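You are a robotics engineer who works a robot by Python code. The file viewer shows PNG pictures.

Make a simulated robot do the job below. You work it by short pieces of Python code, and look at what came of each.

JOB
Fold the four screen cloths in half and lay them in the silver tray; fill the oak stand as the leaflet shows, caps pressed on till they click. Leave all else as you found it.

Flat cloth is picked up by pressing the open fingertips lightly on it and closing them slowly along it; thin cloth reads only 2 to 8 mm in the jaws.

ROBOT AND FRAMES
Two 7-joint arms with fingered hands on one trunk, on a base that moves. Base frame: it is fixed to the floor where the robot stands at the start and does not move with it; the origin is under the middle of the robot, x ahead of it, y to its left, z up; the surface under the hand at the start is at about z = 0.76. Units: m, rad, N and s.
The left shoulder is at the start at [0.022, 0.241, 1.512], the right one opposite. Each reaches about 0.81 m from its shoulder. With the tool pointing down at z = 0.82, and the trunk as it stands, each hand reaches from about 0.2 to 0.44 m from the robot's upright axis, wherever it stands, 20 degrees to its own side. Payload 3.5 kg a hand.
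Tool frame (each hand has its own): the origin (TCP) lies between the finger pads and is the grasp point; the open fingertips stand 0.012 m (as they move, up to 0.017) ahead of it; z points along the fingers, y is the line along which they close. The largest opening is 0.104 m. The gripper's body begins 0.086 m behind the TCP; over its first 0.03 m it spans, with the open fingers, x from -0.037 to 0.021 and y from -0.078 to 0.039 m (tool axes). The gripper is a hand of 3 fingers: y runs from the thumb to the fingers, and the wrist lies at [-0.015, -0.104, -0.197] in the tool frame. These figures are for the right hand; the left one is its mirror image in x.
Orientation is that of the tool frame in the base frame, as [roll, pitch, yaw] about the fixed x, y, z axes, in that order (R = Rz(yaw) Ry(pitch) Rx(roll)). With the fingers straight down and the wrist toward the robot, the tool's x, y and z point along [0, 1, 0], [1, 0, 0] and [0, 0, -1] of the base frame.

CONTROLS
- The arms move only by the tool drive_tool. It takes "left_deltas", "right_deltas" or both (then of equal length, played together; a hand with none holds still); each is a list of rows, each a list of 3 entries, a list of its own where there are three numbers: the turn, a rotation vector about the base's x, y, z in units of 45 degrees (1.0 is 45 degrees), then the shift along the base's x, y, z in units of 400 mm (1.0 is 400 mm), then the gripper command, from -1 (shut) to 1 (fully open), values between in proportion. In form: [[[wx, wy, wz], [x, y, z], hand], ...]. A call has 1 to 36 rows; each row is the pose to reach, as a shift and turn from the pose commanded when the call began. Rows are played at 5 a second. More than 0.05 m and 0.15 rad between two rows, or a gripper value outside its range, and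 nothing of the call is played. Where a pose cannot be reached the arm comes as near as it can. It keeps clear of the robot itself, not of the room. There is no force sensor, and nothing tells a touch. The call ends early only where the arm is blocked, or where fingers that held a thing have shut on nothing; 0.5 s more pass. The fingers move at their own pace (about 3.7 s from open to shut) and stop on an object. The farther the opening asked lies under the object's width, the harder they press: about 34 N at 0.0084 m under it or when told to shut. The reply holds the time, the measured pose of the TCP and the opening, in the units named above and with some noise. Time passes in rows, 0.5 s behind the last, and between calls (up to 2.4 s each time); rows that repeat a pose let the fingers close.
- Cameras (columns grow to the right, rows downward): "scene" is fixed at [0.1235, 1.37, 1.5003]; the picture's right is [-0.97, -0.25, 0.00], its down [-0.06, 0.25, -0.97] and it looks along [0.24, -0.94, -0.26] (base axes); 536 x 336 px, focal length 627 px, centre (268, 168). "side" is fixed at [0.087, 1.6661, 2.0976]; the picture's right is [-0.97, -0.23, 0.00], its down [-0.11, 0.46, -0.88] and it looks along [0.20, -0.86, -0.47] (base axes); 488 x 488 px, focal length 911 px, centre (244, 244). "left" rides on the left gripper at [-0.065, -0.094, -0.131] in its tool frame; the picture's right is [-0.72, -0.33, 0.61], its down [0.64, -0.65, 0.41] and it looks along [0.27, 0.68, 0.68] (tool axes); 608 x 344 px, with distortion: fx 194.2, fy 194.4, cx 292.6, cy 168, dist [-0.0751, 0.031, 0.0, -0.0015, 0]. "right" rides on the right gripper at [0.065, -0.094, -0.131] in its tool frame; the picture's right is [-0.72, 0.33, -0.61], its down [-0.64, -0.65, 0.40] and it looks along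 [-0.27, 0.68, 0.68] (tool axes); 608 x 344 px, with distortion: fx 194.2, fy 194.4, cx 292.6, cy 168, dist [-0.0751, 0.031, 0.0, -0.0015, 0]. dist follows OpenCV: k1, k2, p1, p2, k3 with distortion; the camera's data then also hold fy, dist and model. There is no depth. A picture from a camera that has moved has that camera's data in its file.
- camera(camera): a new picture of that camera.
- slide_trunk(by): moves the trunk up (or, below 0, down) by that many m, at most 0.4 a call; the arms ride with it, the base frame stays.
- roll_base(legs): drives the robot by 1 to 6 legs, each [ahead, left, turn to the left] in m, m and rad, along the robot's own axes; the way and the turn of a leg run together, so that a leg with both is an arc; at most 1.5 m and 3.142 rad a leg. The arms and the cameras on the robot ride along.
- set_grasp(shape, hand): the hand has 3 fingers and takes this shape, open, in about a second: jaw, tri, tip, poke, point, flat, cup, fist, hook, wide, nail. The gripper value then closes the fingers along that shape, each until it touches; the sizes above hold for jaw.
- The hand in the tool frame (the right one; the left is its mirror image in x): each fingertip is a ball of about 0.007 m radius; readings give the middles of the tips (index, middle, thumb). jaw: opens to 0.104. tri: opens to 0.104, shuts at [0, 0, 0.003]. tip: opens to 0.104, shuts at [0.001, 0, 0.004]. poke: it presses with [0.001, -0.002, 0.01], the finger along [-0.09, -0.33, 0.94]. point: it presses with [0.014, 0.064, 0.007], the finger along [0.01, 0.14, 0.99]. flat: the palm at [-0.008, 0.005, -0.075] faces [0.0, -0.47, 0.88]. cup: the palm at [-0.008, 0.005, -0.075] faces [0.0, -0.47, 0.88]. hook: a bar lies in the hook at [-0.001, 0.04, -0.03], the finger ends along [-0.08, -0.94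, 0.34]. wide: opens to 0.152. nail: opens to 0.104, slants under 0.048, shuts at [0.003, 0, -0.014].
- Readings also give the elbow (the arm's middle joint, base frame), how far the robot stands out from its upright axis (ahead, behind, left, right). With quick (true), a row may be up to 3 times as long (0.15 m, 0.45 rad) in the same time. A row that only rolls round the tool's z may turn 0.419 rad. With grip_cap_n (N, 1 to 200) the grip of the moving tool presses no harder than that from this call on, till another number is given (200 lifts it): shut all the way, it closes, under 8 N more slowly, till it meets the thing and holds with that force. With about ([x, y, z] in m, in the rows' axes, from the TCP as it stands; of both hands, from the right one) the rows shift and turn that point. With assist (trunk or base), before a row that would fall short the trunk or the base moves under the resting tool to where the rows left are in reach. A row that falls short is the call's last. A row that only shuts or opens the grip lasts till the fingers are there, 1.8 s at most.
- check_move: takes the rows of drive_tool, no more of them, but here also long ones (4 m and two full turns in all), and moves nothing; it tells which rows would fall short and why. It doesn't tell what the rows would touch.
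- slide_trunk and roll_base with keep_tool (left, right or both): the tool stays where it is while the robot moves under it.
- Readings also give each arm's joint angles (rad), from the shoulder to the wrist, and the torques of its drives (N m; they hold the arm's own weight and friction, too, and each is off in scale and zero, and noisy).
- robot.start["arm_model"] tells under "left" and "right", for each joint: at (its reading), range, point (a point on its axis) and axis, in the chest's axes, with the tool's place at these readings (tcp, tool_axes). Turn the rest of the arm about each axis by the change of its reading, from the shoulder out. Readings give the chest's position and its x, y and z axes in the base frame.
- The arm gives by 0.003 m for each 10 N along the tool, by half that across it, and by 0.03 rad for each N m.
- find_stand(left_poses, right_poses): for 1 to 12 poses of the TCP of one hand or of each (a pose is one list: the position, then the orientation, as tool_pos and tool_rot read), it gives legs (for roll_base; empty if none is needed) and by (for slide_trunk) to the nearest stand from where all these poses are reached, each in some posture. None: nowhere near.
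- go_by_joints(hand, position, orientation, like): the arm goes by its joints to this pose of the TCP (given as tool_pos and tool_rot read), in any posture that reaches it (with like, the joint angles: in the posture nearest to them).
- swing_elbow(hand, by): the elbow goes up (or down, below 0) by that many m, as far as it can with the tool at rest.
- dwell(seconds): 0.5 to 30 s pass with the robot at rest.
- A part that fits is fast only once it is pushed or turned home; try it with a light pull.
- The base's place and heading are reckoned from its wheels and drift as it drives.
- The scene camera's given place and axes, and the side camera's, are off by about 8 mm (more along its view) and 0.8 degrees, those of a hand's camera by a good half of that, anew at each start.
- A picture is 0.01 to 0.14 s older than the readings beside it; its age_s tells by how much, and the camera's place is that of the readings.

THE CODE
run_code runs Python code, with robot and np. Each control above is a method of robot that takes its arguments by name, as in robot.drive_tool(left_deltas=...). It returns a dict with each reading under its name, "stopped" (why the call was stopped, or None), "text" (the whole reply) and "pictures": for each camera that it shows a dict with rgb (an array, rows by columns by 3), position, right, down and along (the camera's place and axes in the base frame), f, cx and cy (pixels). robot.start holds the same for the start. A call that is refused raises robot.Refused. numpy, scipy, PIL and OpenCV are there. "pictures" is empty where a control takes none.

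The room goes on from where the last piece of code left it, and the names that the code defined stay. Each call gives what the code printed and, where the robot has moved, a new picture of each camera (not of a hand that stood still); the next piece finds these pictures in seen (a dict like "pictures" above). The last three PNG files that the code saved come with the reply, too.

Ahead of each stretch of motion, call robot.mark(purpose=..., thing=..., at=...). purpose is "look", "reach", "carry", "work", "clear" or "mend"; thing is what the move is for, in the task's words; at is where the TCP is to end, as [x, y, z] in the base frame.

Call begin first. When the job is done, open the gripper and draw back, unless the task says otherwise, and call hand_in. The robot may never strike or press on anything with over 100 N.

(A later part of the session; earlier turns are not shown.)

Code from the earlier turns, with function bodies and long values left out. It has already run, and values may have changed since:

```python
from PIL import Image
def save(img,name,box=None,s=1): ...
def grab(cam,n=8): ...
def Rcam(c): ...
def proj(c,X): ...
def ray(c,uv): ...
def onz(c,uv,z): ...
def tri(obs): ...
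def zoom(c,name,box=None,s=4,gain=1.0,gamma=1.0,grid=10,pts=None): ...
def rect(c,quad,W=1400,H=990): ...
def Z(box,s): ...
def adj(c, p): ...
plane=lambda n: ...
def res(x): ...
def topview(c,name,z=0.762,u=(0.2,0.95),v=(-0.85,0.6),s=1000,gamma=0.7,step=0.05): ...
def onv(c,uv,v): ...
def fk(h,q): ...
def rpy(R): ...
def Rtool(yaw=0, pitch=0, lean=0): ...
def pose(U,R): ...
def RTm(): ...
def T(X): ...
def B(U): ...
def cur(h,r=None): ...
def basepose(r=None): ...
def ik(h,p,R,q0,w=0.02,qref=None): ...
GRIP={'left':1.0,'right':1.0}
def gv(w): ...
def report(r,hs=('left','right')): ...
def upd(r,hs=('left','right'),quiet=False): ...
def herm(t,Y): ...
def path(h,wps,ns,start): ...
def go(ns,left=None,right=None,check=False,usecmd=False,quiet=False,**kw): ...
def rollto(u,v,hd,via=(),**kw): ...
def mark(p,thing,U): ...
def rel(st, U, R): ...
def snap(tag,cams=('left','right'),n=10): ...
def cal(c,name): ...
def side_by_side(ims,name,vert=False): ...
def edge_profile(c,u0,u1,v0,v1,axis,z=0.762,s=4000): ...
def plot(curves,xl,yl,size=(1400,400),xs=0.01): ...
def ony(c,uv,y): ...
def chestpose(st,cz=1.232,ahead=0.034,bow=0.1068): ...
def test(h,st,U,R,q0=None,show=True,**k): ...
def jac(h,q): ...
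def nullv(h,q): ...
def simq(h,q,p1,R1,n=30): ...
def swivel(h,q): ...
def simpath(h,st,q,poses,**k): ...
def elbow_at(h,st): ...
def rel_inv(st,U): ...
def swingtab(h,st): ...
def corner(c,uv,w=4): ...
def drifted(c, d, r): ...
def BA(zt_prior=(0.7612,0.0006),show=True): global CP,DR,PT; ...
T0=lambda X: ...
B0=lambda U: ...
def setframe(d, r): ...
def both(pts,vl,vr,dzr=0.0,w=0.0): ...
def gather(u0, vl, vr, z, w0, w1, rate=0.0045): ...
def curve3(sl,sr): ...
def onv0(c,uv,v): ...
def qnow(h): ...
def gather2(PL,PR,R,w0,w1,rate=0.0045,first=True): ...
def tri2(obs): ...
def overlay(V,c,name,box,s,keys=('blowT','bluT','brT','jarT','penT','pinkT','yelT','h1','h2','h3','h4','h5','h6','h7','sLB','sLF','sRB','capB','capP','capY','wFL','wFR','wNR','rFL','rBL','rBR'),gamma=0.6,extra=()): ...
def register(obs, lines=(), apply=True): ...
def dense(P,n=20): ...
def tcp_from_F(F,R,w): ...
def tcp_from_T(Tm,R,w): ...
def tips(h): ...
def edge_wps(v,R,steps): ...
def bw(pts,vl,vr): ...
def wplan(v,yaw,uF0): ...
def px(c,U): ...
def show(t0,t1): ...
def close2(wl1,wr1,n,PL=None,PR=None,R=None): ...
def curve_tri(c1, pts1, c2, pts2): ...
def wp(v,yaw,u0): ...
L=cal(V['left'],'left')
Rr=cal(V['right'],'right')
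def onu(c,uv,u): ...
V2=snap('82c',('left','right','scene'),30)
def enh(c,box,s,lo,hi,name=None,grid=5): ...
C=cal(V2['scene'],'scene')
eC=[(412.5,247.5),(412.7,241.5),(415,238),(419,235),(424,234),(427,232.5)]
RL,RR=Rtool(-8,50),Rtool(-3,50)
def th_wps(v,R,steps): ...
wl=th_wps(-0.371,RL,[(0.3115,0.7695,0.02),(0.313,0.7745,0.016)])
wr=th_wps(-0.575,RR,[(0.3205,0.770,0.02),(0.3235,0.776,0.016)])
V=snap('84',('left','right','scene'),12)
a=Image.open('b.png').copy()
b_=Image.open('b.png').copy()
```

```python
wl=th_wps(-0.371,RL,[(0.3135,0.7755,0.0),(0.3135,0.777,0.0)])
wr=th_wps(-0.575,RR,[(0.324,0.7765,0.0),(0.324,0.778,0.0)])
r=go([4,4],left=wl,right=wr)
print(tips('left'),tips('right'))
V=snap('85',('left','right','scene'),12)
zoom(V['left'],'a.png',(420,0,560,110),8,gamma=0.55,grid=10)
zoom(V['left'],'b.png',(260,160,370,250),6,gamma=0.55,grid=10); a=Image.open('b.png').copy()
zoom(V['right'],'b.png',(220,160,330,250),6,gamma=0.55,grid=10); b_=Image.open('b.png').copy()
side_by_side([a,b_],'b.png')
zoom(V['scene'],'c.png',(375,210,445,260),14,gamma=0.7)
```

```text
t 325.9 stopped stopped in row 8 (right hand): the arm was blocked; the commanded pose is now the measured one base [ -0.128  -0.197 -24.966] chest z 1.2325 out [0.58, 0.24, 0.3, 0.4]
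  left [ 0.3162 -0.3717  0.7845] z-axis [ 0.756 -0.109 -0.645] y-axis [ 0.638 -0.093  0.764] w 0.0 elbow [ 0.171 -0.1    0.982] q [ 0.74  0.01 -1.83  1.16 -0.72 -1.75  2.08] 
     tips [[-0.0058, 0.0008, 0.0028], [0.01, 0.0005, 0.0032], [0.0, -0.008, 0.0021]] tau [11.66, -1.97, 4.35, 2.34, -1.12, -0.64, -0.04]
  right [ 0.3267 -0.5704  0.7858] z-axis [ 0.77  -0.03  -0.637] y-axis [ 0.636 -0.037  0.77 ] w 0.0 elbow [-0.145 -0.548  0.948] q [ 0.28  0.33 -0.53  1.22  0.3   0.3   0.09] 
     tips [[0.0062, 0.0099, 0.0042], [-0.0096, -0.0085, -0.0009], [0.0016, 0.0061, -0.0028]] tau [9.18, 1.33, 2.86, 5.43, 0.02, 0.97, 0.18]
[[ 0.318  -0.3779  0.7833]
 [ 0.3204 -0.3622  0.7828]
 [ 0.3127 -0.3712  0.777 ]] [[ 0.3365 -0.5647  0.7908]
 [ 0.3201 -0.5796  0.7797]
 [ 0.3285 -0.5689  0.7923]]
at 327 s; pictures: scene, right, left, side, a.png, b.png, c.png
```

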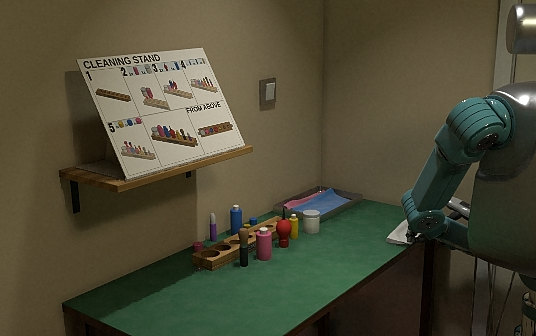

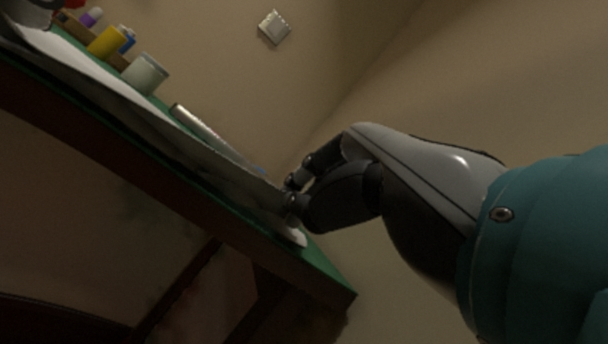

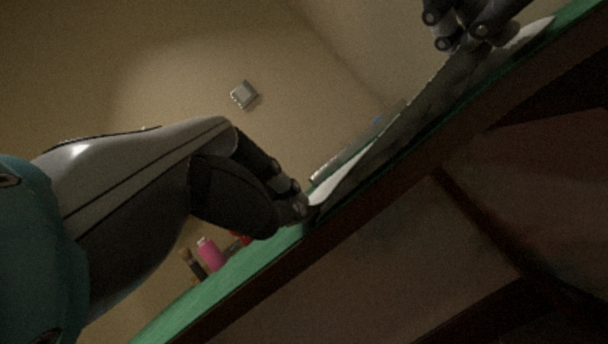

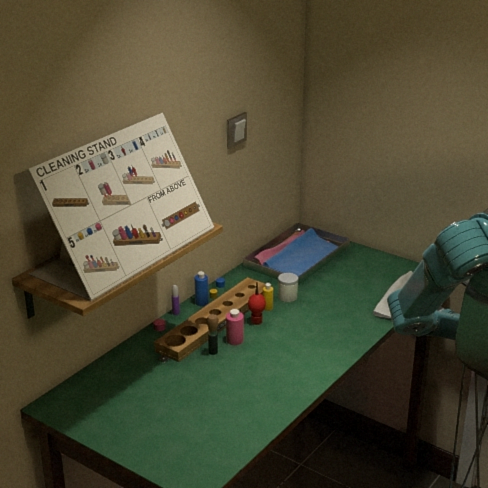

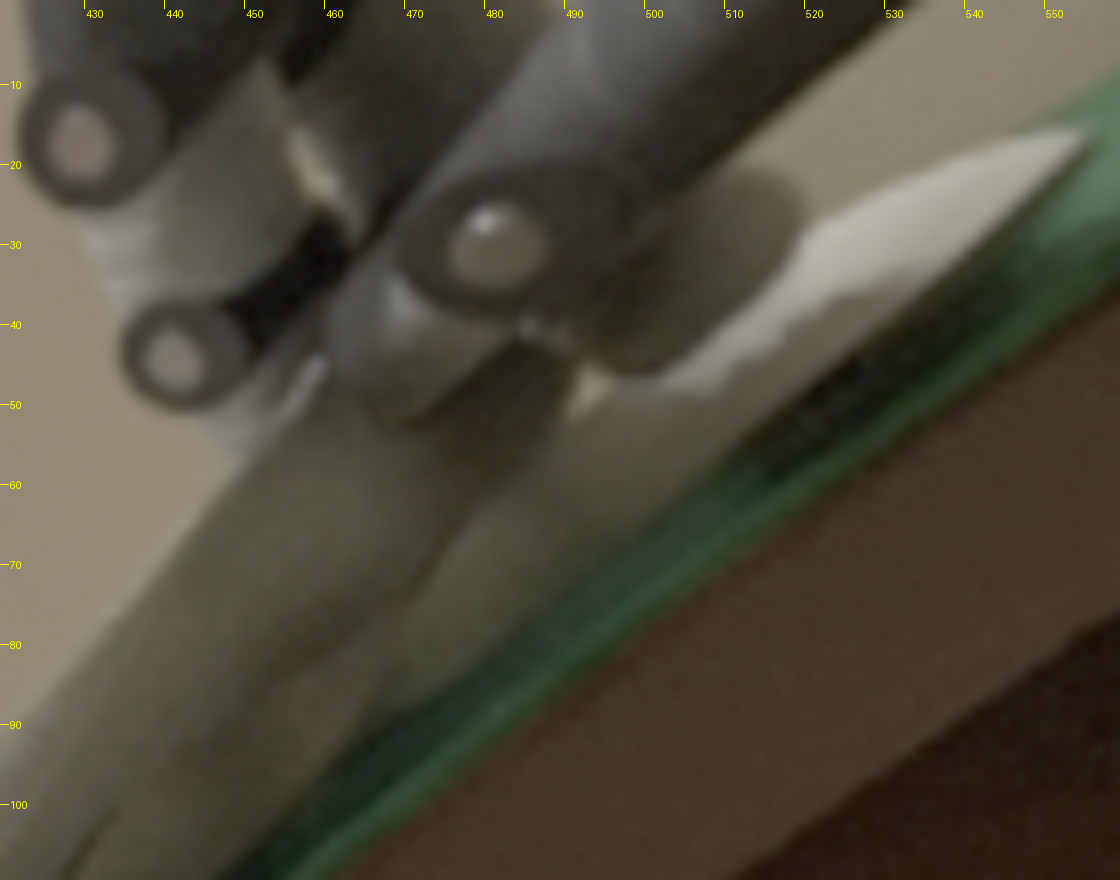

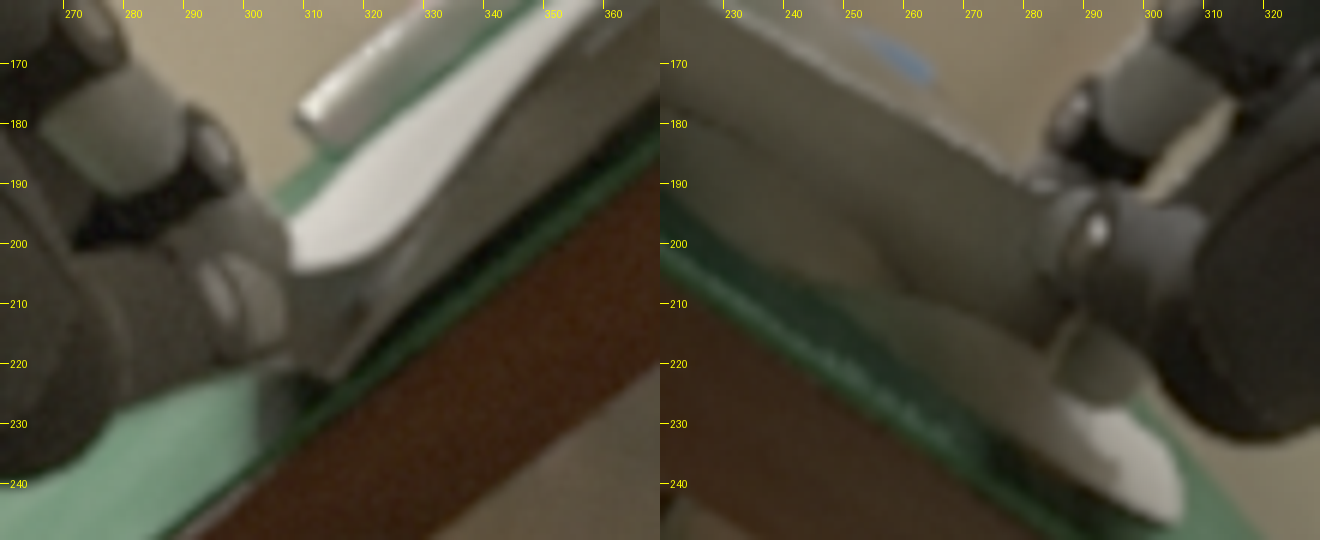

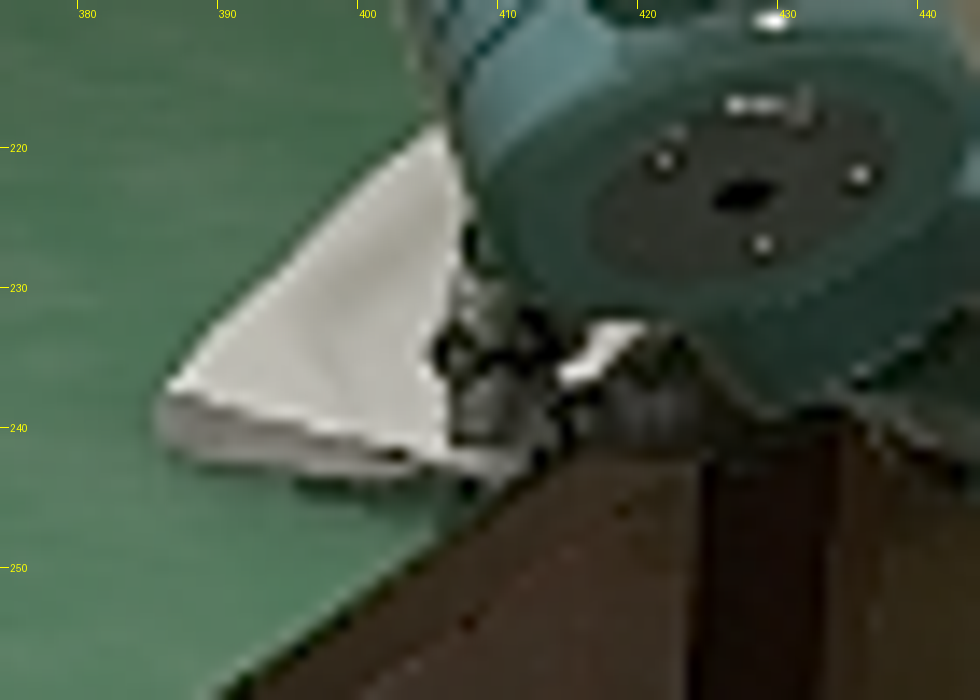

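```python
zoom(V['right'],'a.png',(0,0,140,110),8,gamma=0.5,grid=10)
zoom(V['left'],'b.png',(270,150,390,250),10,gamma=0.45,grid=10)
print(r['text'][:1500])
```

```text
time_s: 325.9
left_tool_pos: [0.1622, -0.4594, 0.7845]
left_tool_rot: [2.272, -0.001, 1.076]
left_gripper_width: 0.0
left_shape: jaw
left_fingertips: [[-0.0058, 0.0008, 0.0028], [0.01, 0.0005, 0.0032], [0.0, -0.008, 0.0021]]
left_joint angles: [0.735, 0.01, -1.826, 1.159, -0.716, -1.749, 2.077]
left_joint torques: [11.66, -1.97, 4.35, 2.34, -1.12, -0.64, -0.04]
left_elbow: [0.12, -0.154, 0.982]
right_tool_pos: [0.1037, -0.6495, 0.7858]
right_tool_rot: [2.262, -0.009, 1.173]
right_gripper_width: 0.0
right_shape: jaw
right_fingertips: [[0.0062, 0.0099, 0.0042], [-0.0096, -0.0085, -0.0009], [0.0016, 0.0061, -0.0028]]
right_joint angles: [0.276, 0.326, -0.527, 1.222, 0.304, 0.295, 0.091]
right_joint torques: [9.18, 1.33, 2.86, 5.43, 0.02, 0.97, 0.18]
right_elbow: [-0.331, -0.466, 0.948]
left joints allow a turn about the tool's z of: [3.84, -0.524]
right joints allow a turn about the tool's z of: [0.524, -4.887]
trunk travel left (down, up): [-0.327, 0.427]
robot x, y, heading: [-0.1952, -0.1423, -0.787]
stands out: [0.58, 0.24, 0.3, 0.4]
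chest position: [-0.1673, -0.1711, 1.2325]
chest axes: [[0.7013, -0.7048, -0.1071], [0.7088, 0.7054, -0.0002], [0.0757, -0.0758, 0.9942]]
stopped in row 8 (right hand): the arm was blocked; the commanded pose is now the measured one
at 327 s; pictures: a.png, b.png
```

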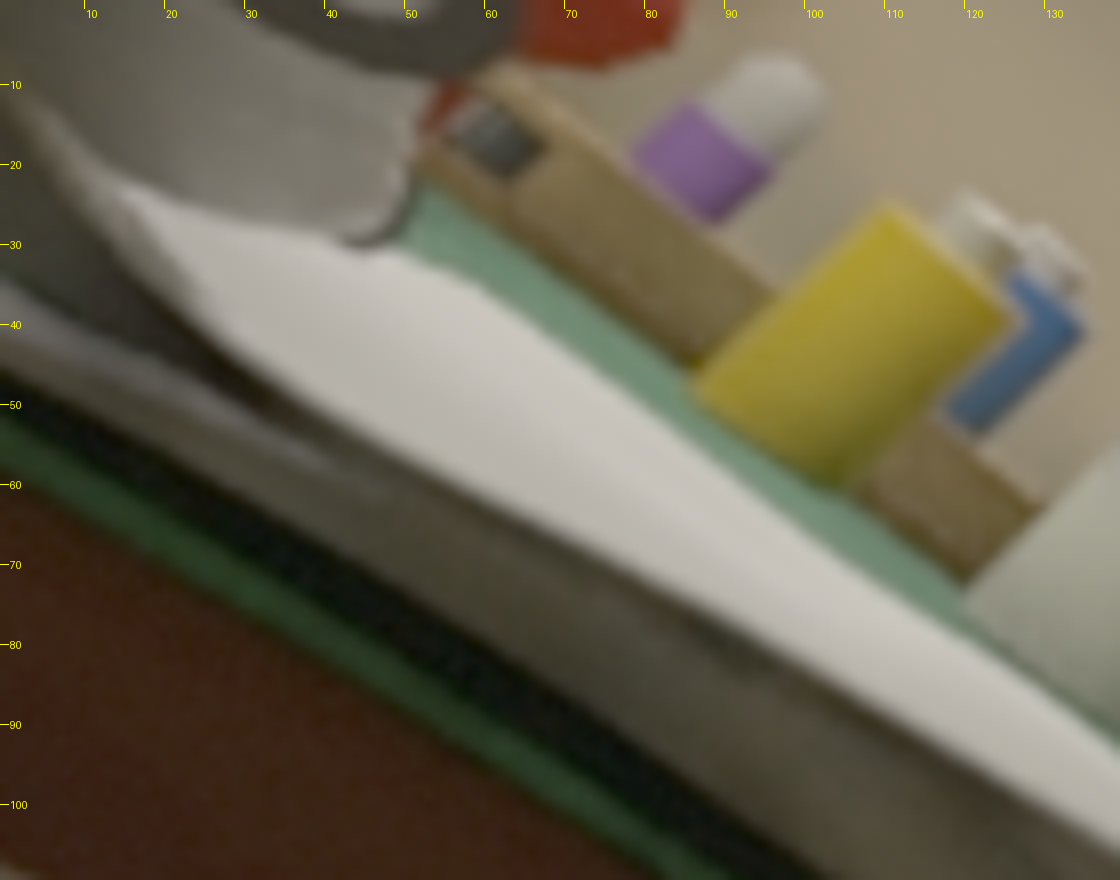

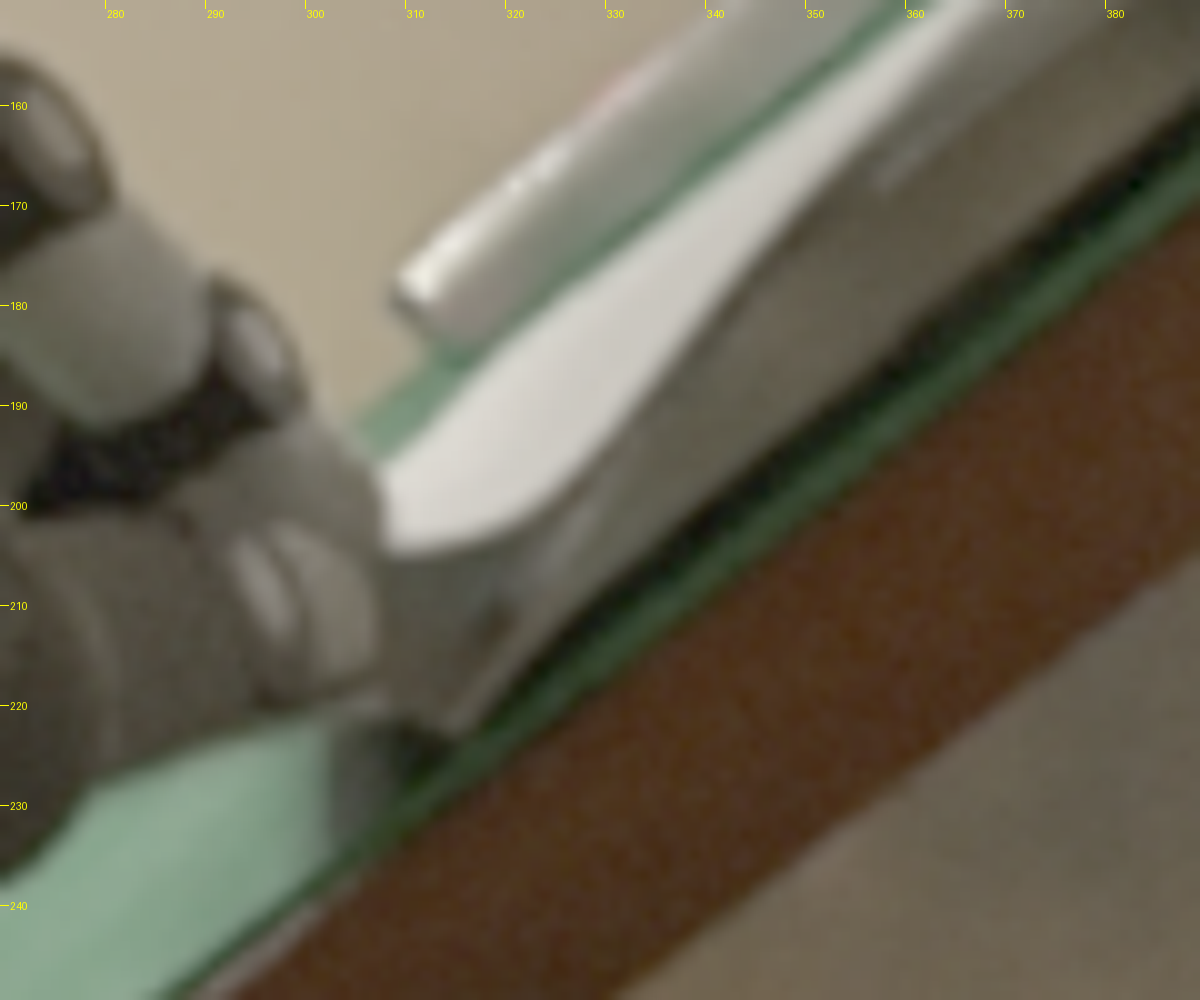

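```python
mark('carry','white screen cloth',[0.375,-0.47,1.015])
GRIP['left']=GRIP['right']=-1
w=dict(left=[([0.320,-0.372,0.80],RL,0),([0.335,-0.372,0.84],Rtool(-6,44),0)],right=[([0.328,-0.571,0.801],RR,0),([0.338,-0.571,0.84],Rtool(-2,44),0)])
r=go([3,4],**w)
V=snap('86',('left','right','scene','side'),8)
zoom(V['left'],'a.png',(250,0,608,300),3,gamma=0.55,grid=20)
zoom(V['right'],'b.png',(0,0,358,300),3,gamma=0.55,grid=20)
zoom(V['scene'],'c.png',(375,190,475,270),10,gamma=0.7)
```

```text
t 329.0 stopped None base [ -0.129  -0.197 -24.966] chest z 1.2331 out [0.6, 0.24, 0.31, 0.41]
  left [ 0.3351 -0.3719  0.8403] z-axis [ 0.691 -0.07  -0.72 ] y-axis [ 0.716 -0.072  0.694] w 0.0 elbow [ 0.202 -0.08   0.995] q [ 0.79  0.11 -1.66  1.46 -0.66 -1.78  1.84] 
     tips [[-0.0054, 0.0012, 0.0028], [0.0113, -0.0039, 0.0017], [0.0, -0.0048, 0.0013]] tau [11.31, -1.67, 4.62, 3.59, -1.0, -0.22, 0.02]
  right [ 0.3381 -0.571   0.841 ] z-axis [ 0.698 -0.025 -0.715] y-axis [ 0.715 -0.03   0.699] w 0.0 elbow [-0.15  -0.558  0.953] q [ 0.27  0.36 -0.46  1.51  0.32 -0.09  0.08] 
     tips [[0.0062, 0.0099, 0.0042], [-0.0094, -0.0087, -0.0014], [0.0016, 0.0061, -0.0028]] tau [8.78, 1.35, 3.07, 5.86, 0.05, 1.0, 0.1]
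at 329 s; pictures: scene, right, left, side, a.png, b.png, c.png
```

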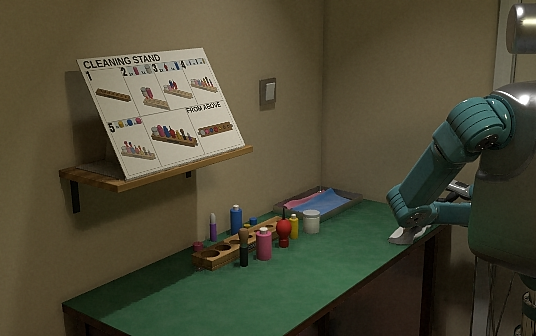

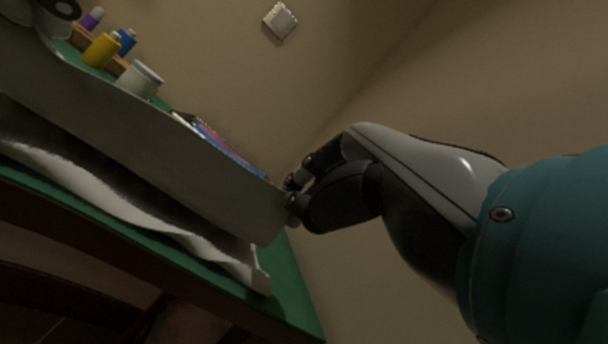

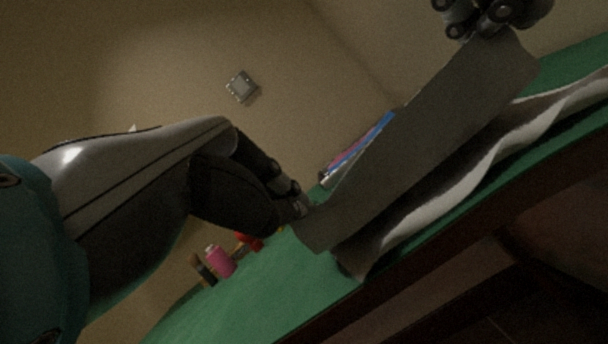

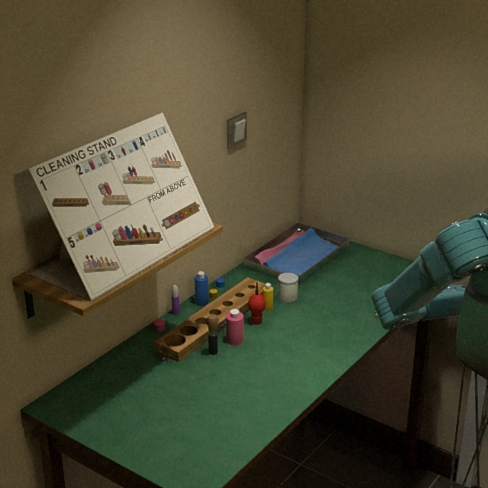

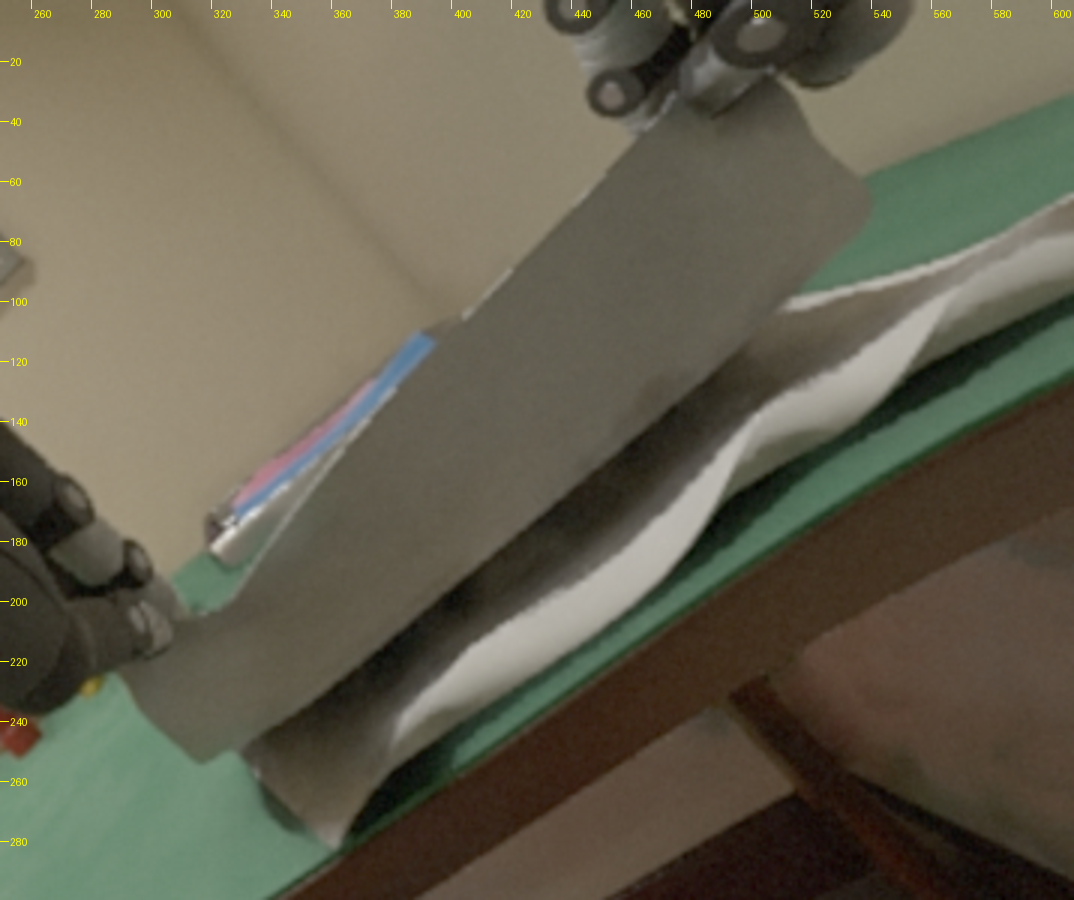

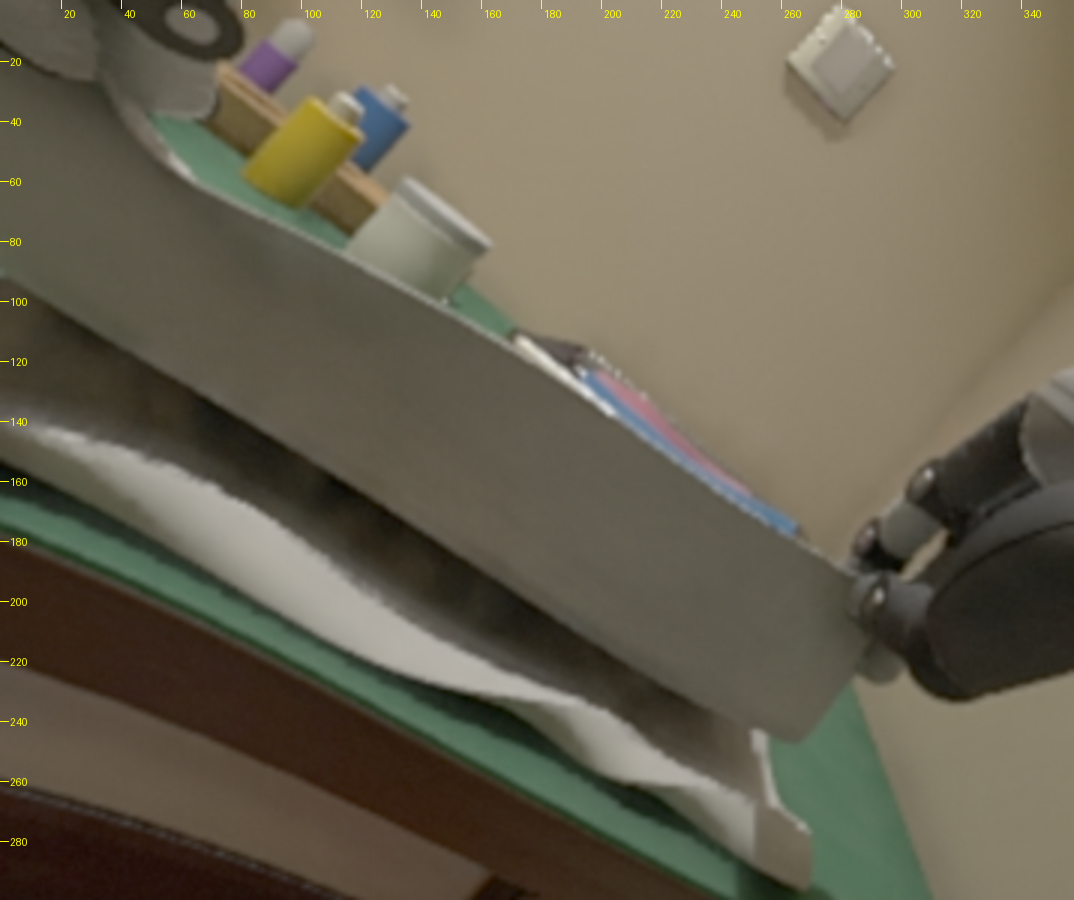

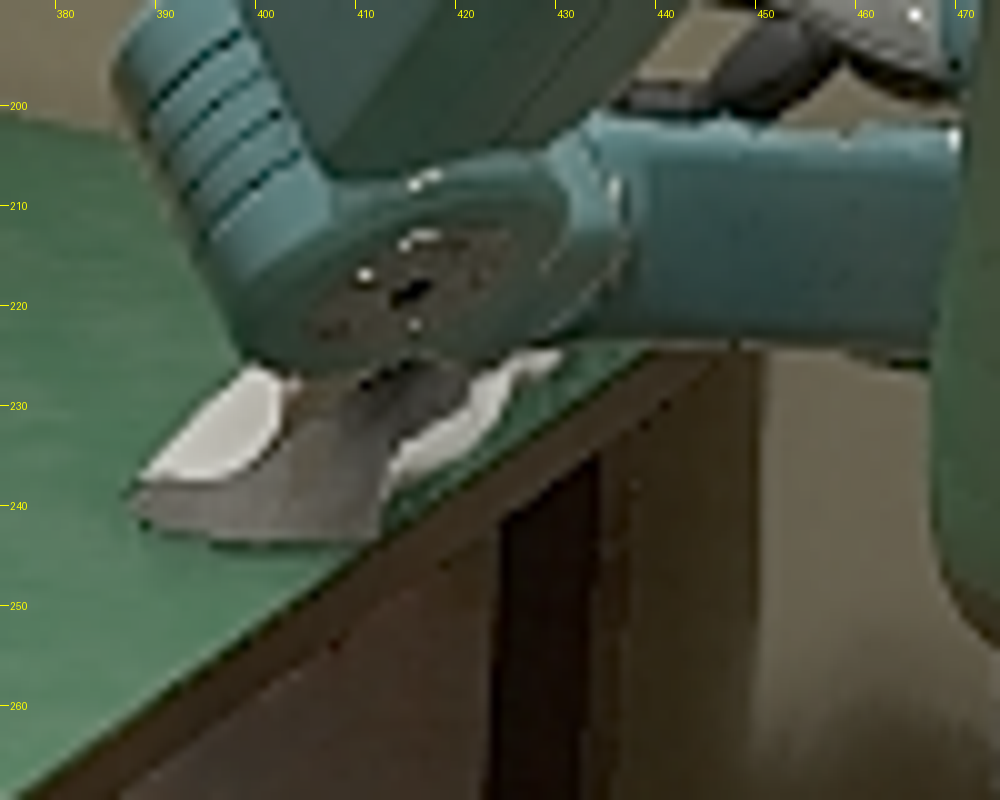

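```python
lay=[(0.665,1.013,27),(0.705,0.988,27),(0.75,0.942,27),(0.79,0.90,27),(0.765,0.885,30),(0.70,0.818,33),(0.683,0.803,30)]
for ST in [(0.14,-0.222,-22),(0.14,-0.228,-24)]:
    print(ST)
    for h,v in (('left',-0.413),('right',-0.612)):
        U,R=rel(ST,[0.665,v,1.013],Rtool(0,27)); print('now:',U.round(3))
        q=simpath(h,tuple(basepose()),qnow(h),[(U,R)])
        simpath(h,ST,q,[([u,v,z],Rtool(0,p)) for u,z,p in lay])
```

```text
(0.14, -0.222, -22)
now: [ 0.386 -0.415  1.013]
  left [ 0.386 -0.415  1.013] q [ 1.11  0.05 -1.23  1.64 -0.18 -1.89  1.39] elbow [ 0.253 -0.123  1.076] wrist [ 0.2  -0.39  1.14] sw 59
  left [ 0.665 -0.413  1.013] q [ 1.11  0.05 -1.23  1.64 -0.18 -1.89  1.39] elbow [ 0.517 -0.128  1.076] wrist [ 0.48 -0.4   1.14] sw 59
  left [ 0.705 -0.413  0.988] q [ 1.11  0.07 -1.23  1.5  -0.17 -1.73  1.41] elbow [ 0.519 -0.121  1.074] wrist [ 0.52 -0.4   1.12] sw 60
  left [ 0.75  -0.413  0.942] q [ 1.09  0.06 -1.24  1.27 -0.18 -1.51  1.47] elbow [ 0.516 -0.123  1.07 ] wrist [ 0.57 -0.4   1.07] sw 61
  left [ 0.79  -0.413  0.9  ] q [ 1.1   0.   -1.25  0.97 -0.2  -1.28  1.53] elbow [ 0.509 -0.14   1.072] wrist [ 0.61 -0.4   1.03] sw 62
  left [ 0.765 -0.413  0.885] q [ 1.04  0.01 -1.3   1.05 -0.29 -1.34  1.61] elbow [ 0.5   -0.134  1.055] wrist [ 0.58 -0.4   1.  ] sw 62
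  left [ 0.7   -0.413  0.818] q [ 0.88 -0.04 -1.42  1.02 -0.46 -1.4   1.79] elbow [ 0.462 -0.137  1.019] wrist [ 0.5  -0.4   0.93] sw 61
  left [ 0.683 -0.413  0.803] q [ 0.85 -0.05 -1.41  1.03 -0.43 -1.41  1.79] elbow [ 0.456 -0.136  1.013] wrist [ 0.49 -0.4   0.92] sw 59
now: [ 0.376 -0.614  1.013]
  right [ 0.376 -0.614  1.013] q [ 0.76  0.45 -0.45  1.71  0.55 -0.97  0.17] elbow [-0.062 -0.627  1.025] wrist [ 0.19 -0.62  1.14] sw 36
  right [ 0.665 -0.612  1.013] q [ 0.76  0.45 -0.45  1.71  0.55 -0.97  0.17] elbow [ 0.229 -0.648  1.025] wrist [ 0.48 -0.63  1.14] sw 36
  right [ 0.705 -0.612  0.988] q [ 0.82  0.37 -0.5   1.48  0.54 -0.85  0.1 ] elbow [ 0.256 -0.631  1.031] wrist [ 0.52 -0.63  1.12] sw 35
  right [ 0.75  -0.612  0.942] q [ 0.91  0.25 -0.55  1.14  0.59 -0.64 -0.02] elbow [ 0.29  -0.608  1.042] wrist [ 0.57 -0.63  1.07] sw 34
  right [ 0.79  -0.612  0.9  ] q [ 1.07  0.11 -0.63  0.63  0.87 -0.38 -0.34] elbow [ 0.336 -0.577  1.077] wrist [ 0.61 -0.63  1.03] sw 35
  right [ 0.765 -0.612  0.885] q [ 0.92  0.18 -0.59  0.86  0.75 -0.37 -0.23] elbow [ 0.301 -0.589  1.04 ] wrist [ 0.58 -0.63  1.  ] sw 34
  right [ 0.7   -0.612  0.818] q [ 0.67  0.3  -0.61  1.05  0.78 -0.2  -0.25] elbow [ 0.235 -0.599  0.994] wrist [ 0.5  -0.63  0.93] sw 38
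  right [ 0.683 -0.612  0.803] q [ 0.62  0.3  -0.57  1.09  0.72 -0.26 -0.23] elbow [ 0.223 -0.597  0.987] wrist [ 0.49 -0.63  0.92] sw 37
(0.14, -0.228, -24)
now: [ 0.393 -0.391  1.013]
  left [ 0.393 -0.391  1.013] q [ 1.1   0.11 -1.22  1.7  -0.18 -1.92  1.4 ] elbow [ 0.259 -0.106  1.073] wrist [ 0.21 -0.37  1.14] sw 60
  left [ 0.665 -0.413  1.013] q [ 1.1   0.11 -1.22  1.7  -0.18 -1.92  1.4 ] elbow [ 0.526 -0.13   1.073] wrist [ 0.48 -0.4   1.14] sw 60
  left [ 0.705 -0.413  0.988] q [ 1.09  0.14 -1.22  1.57 -0.17 -1.76  1.42] elbow [ 0.528 -0.122  1.071] wrist [ 0.52 -0.4   1.12] sw 60
  left [ 0.75  -0.413  0.942] q [ 1.07  0.13 -1.23  1.35 -0.18 -1.54  1.47] elbow [ 0.525 -0.121  1.066] wrist [ 0.57 -0.4   1.07] sw 61
  left [ 0.79  -0.413  0.9  ] q [ 1.08  0.09 -1.24  1.08 -0.2  -1.32  1.53] elbow [ 0.519 -0.135  1.066] wrist [ 0.61 -0.4   1.03] sw 62
  left [ 0.765 -0.413  0.885] q [ 1.02  0.09 -1.29  1.14 -0.29 -1.38  1.61] elbow [ 0.51  -0.13   1.051] wrist [ 0.58 -0.4   1.  ] sw 62
  left [ 0.7   -0.413  0.818] q [ 0.87  0.03 -1.41  1.1  -0.46 -1.45  1.79] elbow [ 0.473 -0.134  1.014] wrist [ 0.5  -0.4   0.93] sw 61
  left [ 0.683 -0.413  0.803] q [ 0.84  0.02 -1.4   1.12 -0.43 -1.45  1.78] elbow [ 0.467 -0.133  1.009] wrist [ 0.49 -0.4   0.92] sw 59
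now: [ 0.39  -0.59   1.013]
  right [ 0.39  -0.59   1.013] q [ 0.78  0.4  -0.48  1.68  0.54 -0.97  0.15] elbow [-0.047 -0.616  1.025] wrist [ 0.21 -0.6   1.14] sw 35
  right [ 0.665 -0.612  1.013] q [ 0.78  0.4  -0.48  1.68  0.54 -0.97  0.15] elbow [ 0.229 -0.646  1.025] wrist [ 0.48 -0.63  1.14] sw 35
  right [ 0.705 -0.612  0.988] q [ 0.85  0.31 -0.53  1.45  0.53 -0.85  0.09] elbow [ 0.256 -0.63   1.032] wrist [ 0.52 -0.63  1.12] sw 34
  right [ 0.75  -0.612  0.942] q [ 0.94  0.2  -0.58  1.09  0.58 -0.63 -0.04] elbow [ 0.289 -0.606  1.046] wrist [ 0.57 -0.63  1.07] sw 33
  right [ 0.79  -0.612  0.9  ] q [ 1.12  0.03 -0.64  0.51  0.95 -0.35 -0.45] elbow [ 0.34  -0.571  1.09 ] wrist [ 0.61 -0.63  1.03] sw 34
  right [ 0.765 -0.612  0.885] q [ 0.95  0.12 -0.61  0.79  0.78 -0.35 -0.28] elbow [ 0.302 -0.587  1.047] wrist [ 0.58 -0.63  1.  ] sw 34
  right [ 0.7   -0.612  0.818] q [ 0.69  0.25 -0.63  1.    0.8  -0.19 -0.29] elbow [ 0.236 -0.597  0.996] wrist [ 0.5  -0.63  0.93] sw 37
  right [ 0.683 -0.612  0.803] q [ 0.64  0.25 -0.58  1.05  0.74 -0.26 -0.27] elbow [ 0.224 -0.595  0.988] wrist [ 0.49 -0.63  0.92] sw 35
at 329 s; pictures: none, as the robot has not moved
```

```python
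ST=(0.14,-0.224,-23)
for z,p in ((1.04,27),(1.04,22),(1.04,33)):
    w={}
    for h,v in (('left',-0.413),('right',-0.612)):
        U,R=rel(ST,[0.668,v,z],Rtool(0,p)); c0=cur(h)[0]
        w[h]=[([0.365,c0[1]-0.003,0.92],Rtool(-3,36),0),(U,R,0)]
        simpath(h,tuple(basepose()),qnow(h),[(U,R)])
    go([5,8],check=True,**w)
```

```text
left [ 0.393 -0.404  1.04 ] q [ 1.15  0.07 -1.19  1.68 -0.15 -1.94  1.35] elbow [ 0.261 -0.12   1.087] wrist [ 0.21 -0.38  1.17] sw 59
  right [ 0.386 -0.603  1.04 ] q [ 0.83  0.42 -0.46  1.7   0.56 -1.04  0.17] elbow [-0.043 -0.626  1.036] wrist [ 0.2  -0.61  1.17] sw 35
every row is in reach
left fingertips at the last pose, as now bent (base frame): [[0.223, -0.522, 1.038], [0.225, -0.505, 1.036], [0.219, -0.514, 1.037]]
right fingertips at the last pose, as now bent (base frame): [[0.16, -0.697, 1.041], [0.137, -0.706, 1.039], [0.152, -0.7, 1.046]]
  left [ 0.393 -0.404  1.04 ] q [ 1.16  0.06 -1.14  1.66 -0.07 -1.94  1.32] elbow [ 0.262 -0.122  1.091] wrist [ 0.22 -0.38  1.18] sw 57
  right [ 0.386 -0.603  1.04 ] q [ 0.89  0.4  -0.48  1.66  0.59 -1.14  0.16] elbow [-0.029 -0.626  1.048] wrist [ 0.21 -0.61  1.18] sw 35
every row is in reach
left fingertips at the last pose, as now bent (base frame): [[0.223, -0.522, 1.037], [0.224, -0.505, 1.036], [0.219, -0.514, 1.037]]
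right fingertips at the last pose, as now bent (base frame): [[0.16, -0.697, 1.04], [0.137, -0.706, 1.039], [0.153, -0.701, 1.045]]
  left [ 0.393 -0.404  1.04 ] q [ 1.14  0.08 -1.26  1.7  -0.25 -1.93  1.38] elbow [ 0.26  -0.118  1.082] wrist [ 0.2  -0.38  1.15] sw 62
  right [ 0.386 -0.603  1.04 ] q [ 0.75  0.44 -0.44  1.74  0.53 -0.91  0.17] elbow [-0.06  -0.623  1.023] wrist [ 0.19 -0.61  1.15] sw 35
every row is in reach
left fingertips at the last pose, as now bent (base frame): [[0.223, -0.522, 1.038], [0.225, -0.505, 1.036], [0.22, -0.514, 1.036]]
right fingertips at the last pose, as now bent (base frame): [[0.16, -0.697, 1.042], [0.137, -0.706, 1.038], [0.152, -0.7, 1.046]]
at 329 s; pictures: scene, side
```

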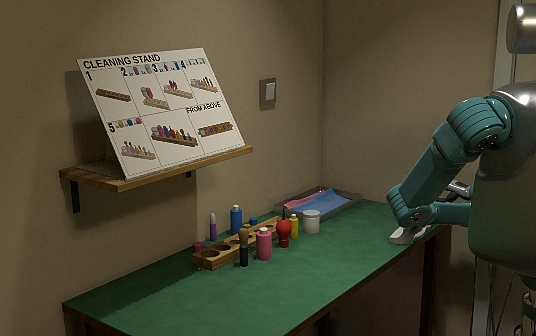

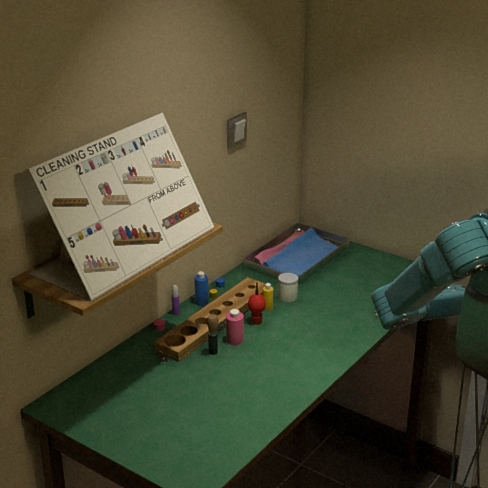

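```python
ST=(0.15,-0.225,-24.5)
w={}
for h,v in (('left',-0.413),('right',-0.612)):
    U,R=rel(ST,[0.668,v,1.042],Rtool(0,28)); c0=cur(h)[0]; print(U.round(3))
    w[h]=[([0.362,c0[1]-0.002,0.915],Rtool(-3,37),0),(U,R,0)]
r=go([6,10],**w)
print(elbow_at('right',ST).round(3))
if elbow_at('right',ST)[1]<-0.61: r=upd(robot.swing_elbow(hand='right',by=-0.025))
print(elbow_at('right',ST).round(3),elbow_at('left',ST).round(3))
V=snap('87',('left','right','scene','side'),6)
zoom(V['scene'],'c.png',(330,110,480,260),6,gamma=0.7)
```

```text
[ 0.388 -0.389  1.042]
[ 0.386 -0.588  1.042]
t 332.7 stopped None base [ -0.128  -0.197 -24.966] chest z 1.2322 out [0.66, 0.24, 0.31, 0.41]
  left [ 0.3885 -0.3892  1.0416] z-axis [ 0.471 -0.001 -0.882] y-axis [ 0.882 -0.009  0.471] w 0.0 elbow [ 0.269 -0.114  1.083] q [ 1.14  0.1  -1.21  1.77 -0.18 -2.01  1.36] 
     tips [[-0.0072, 0.0006, 0.0043], [0.0112, -0.0029, 0.0027], [-0.0003, -0.0034, 0.0012]] tau [15.17, -1.23, 6.04, 2.68, -0.92, 0.08, 0.01]
  right [ 0.3859 -0.5879  1.0421] z-axis [ 0.468 -0.007 -0.884] y-axis [ 0.884 -0.006  0.468] w 0.0 elbow [-0.039 -0.618  1.025] q [ 0.78  0.38 -0.43  1.76  0.54 -1.06  0.14] 
     tips [[0.0062, 0.0099, 0.0042], [-0.0094, -0.0087, -0.0014], [0.001, 0.0074, -0.0038]] tau [13.84, 1.15, 4.08, 4.8, -0.17, 0.79, 0.12]
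[ 0.243 -0.645  1.025]
t 333.7 stopped None base [ -0.129  -0.197 -24.966] chest z 1.2321 out [0.66, 0.24, 0.31, 0.36]
  left [ 0.3882 -0.3892  1.0416] z-axis [ 0.471 -0.001 -0.882] y-axis [ 0.882 -0.009  0.471] w 0.0 elbow [ 0.268 -0.114  1.083] q [ 1.14  0.1  -1.21  1.77 -0.18 -2.01  1.36] 
     tips [[-0.0069, 0.0023, 0.0043], [0.0107, -0.0036, 0.0023], [-0.0003, -0.0034, 0.0012]] tau [16.09, -1.41, 5.84, 2.91, -0.93, 0.19, 0.01]
  right [ 0.3864 -0.588   1.0426] z-axis [ 0.468 -0.004 -0.884] y-axis [ 0.884 -0.006  0.468] w 0.0 elbow [-0.023 -0.571  1.004] q [ 0.72  0.2  -0.23  1.76  0.47 -1.16 -0.06] 
     tips [[0.0062, 0.0099, 0.0042], [-0.0094, -0.0087, -0.0014], [0.001, 0.0074, -0.0038]] tau [13.88, 0.8, 2.14, 5.29, -0.01, 0.93, 0.14]
[ 0.259 -0.598  1.004] [ 0.546 -0.139  1.083]
at 334 s; pictures: scene, right, left, side, c.png
```

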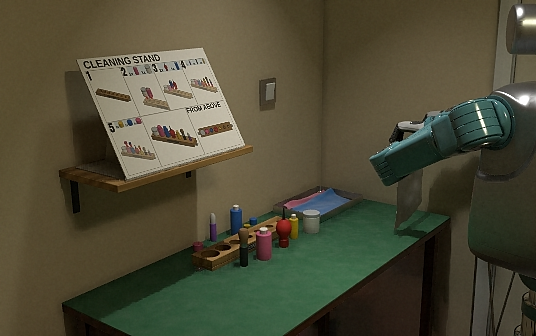

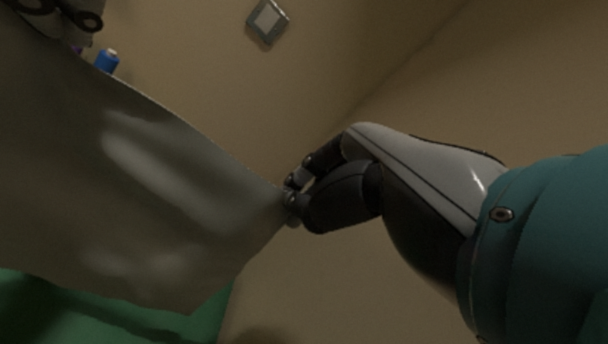

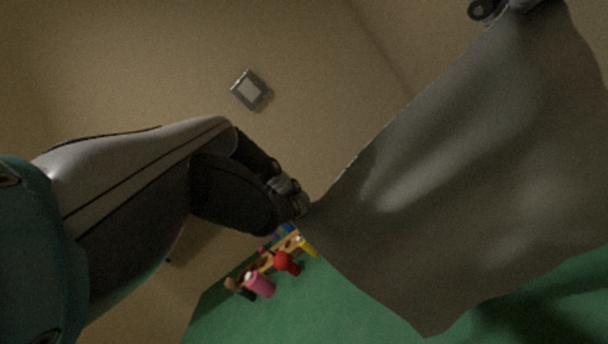

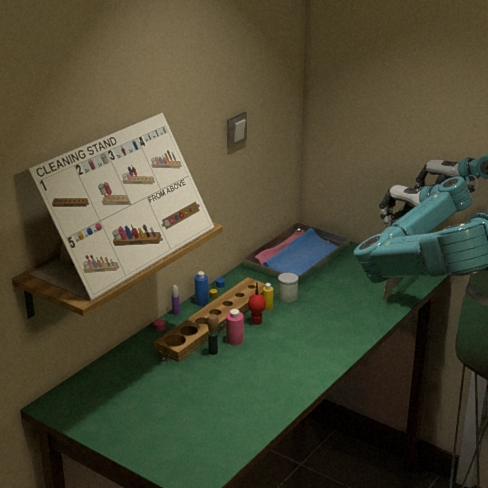

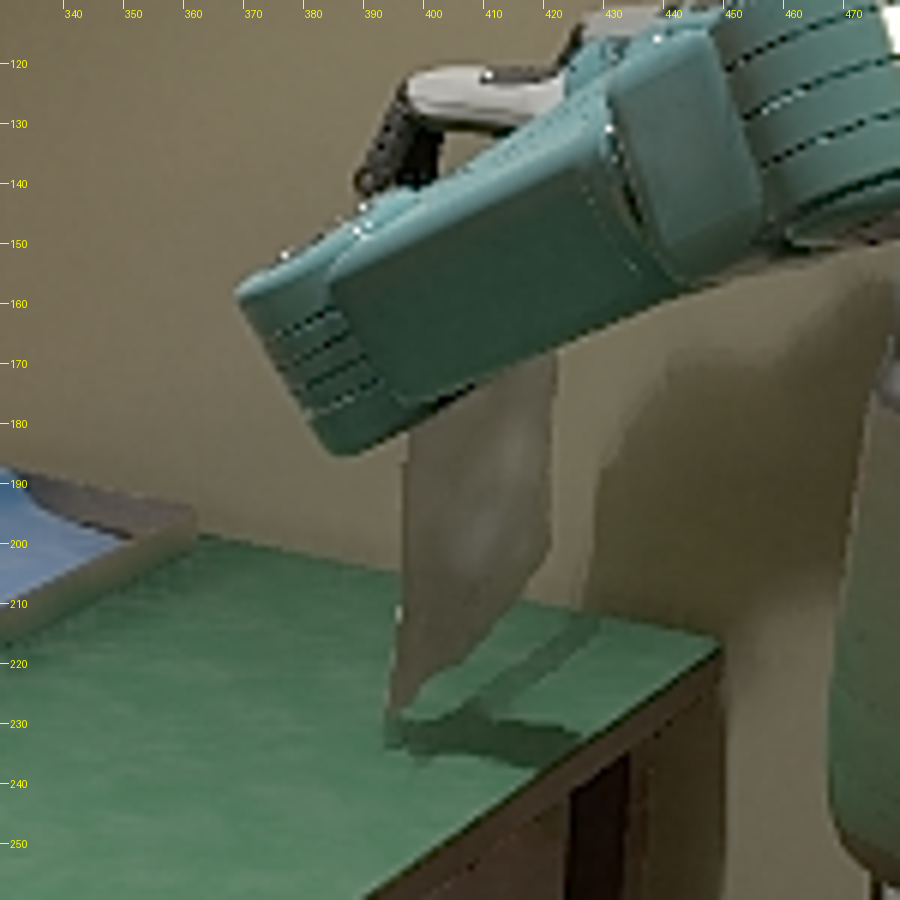

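```python
L=cal(V['left'],'left'); Rr=cal(V['right'],'right'); C=cal(V['scene'],'scene'); S=cal(V['side'],'side')
print('low L',tri2([(L,(427,339),0),(C,(394.3,230),1)]))
print('low R',tri2([(Rr,(187.5,316),0),(C,(421,200.5),1)]))
zoom(V['side'],'a.png',(360,240,440,320),10,gamma=0.7)
zoom(V['left'],'b.png',(250,0,608,344),3,gamma=0.55,grid=20)
zoom(V['right'],'c.png',(0,0,358,344),3,gamma=0.55,grid=20)
```

```text
low L (array([ 0.3733, -0.3791,  0.7955]), [np.float64(0.0), np.float64(0.0)])
low R (array([ 0.3914, -0.6182,  0.8247]), [np.float64(0.0018), np.float64(0.0018)])
at 334 s; pictures: a.png, b.png, c.png
```

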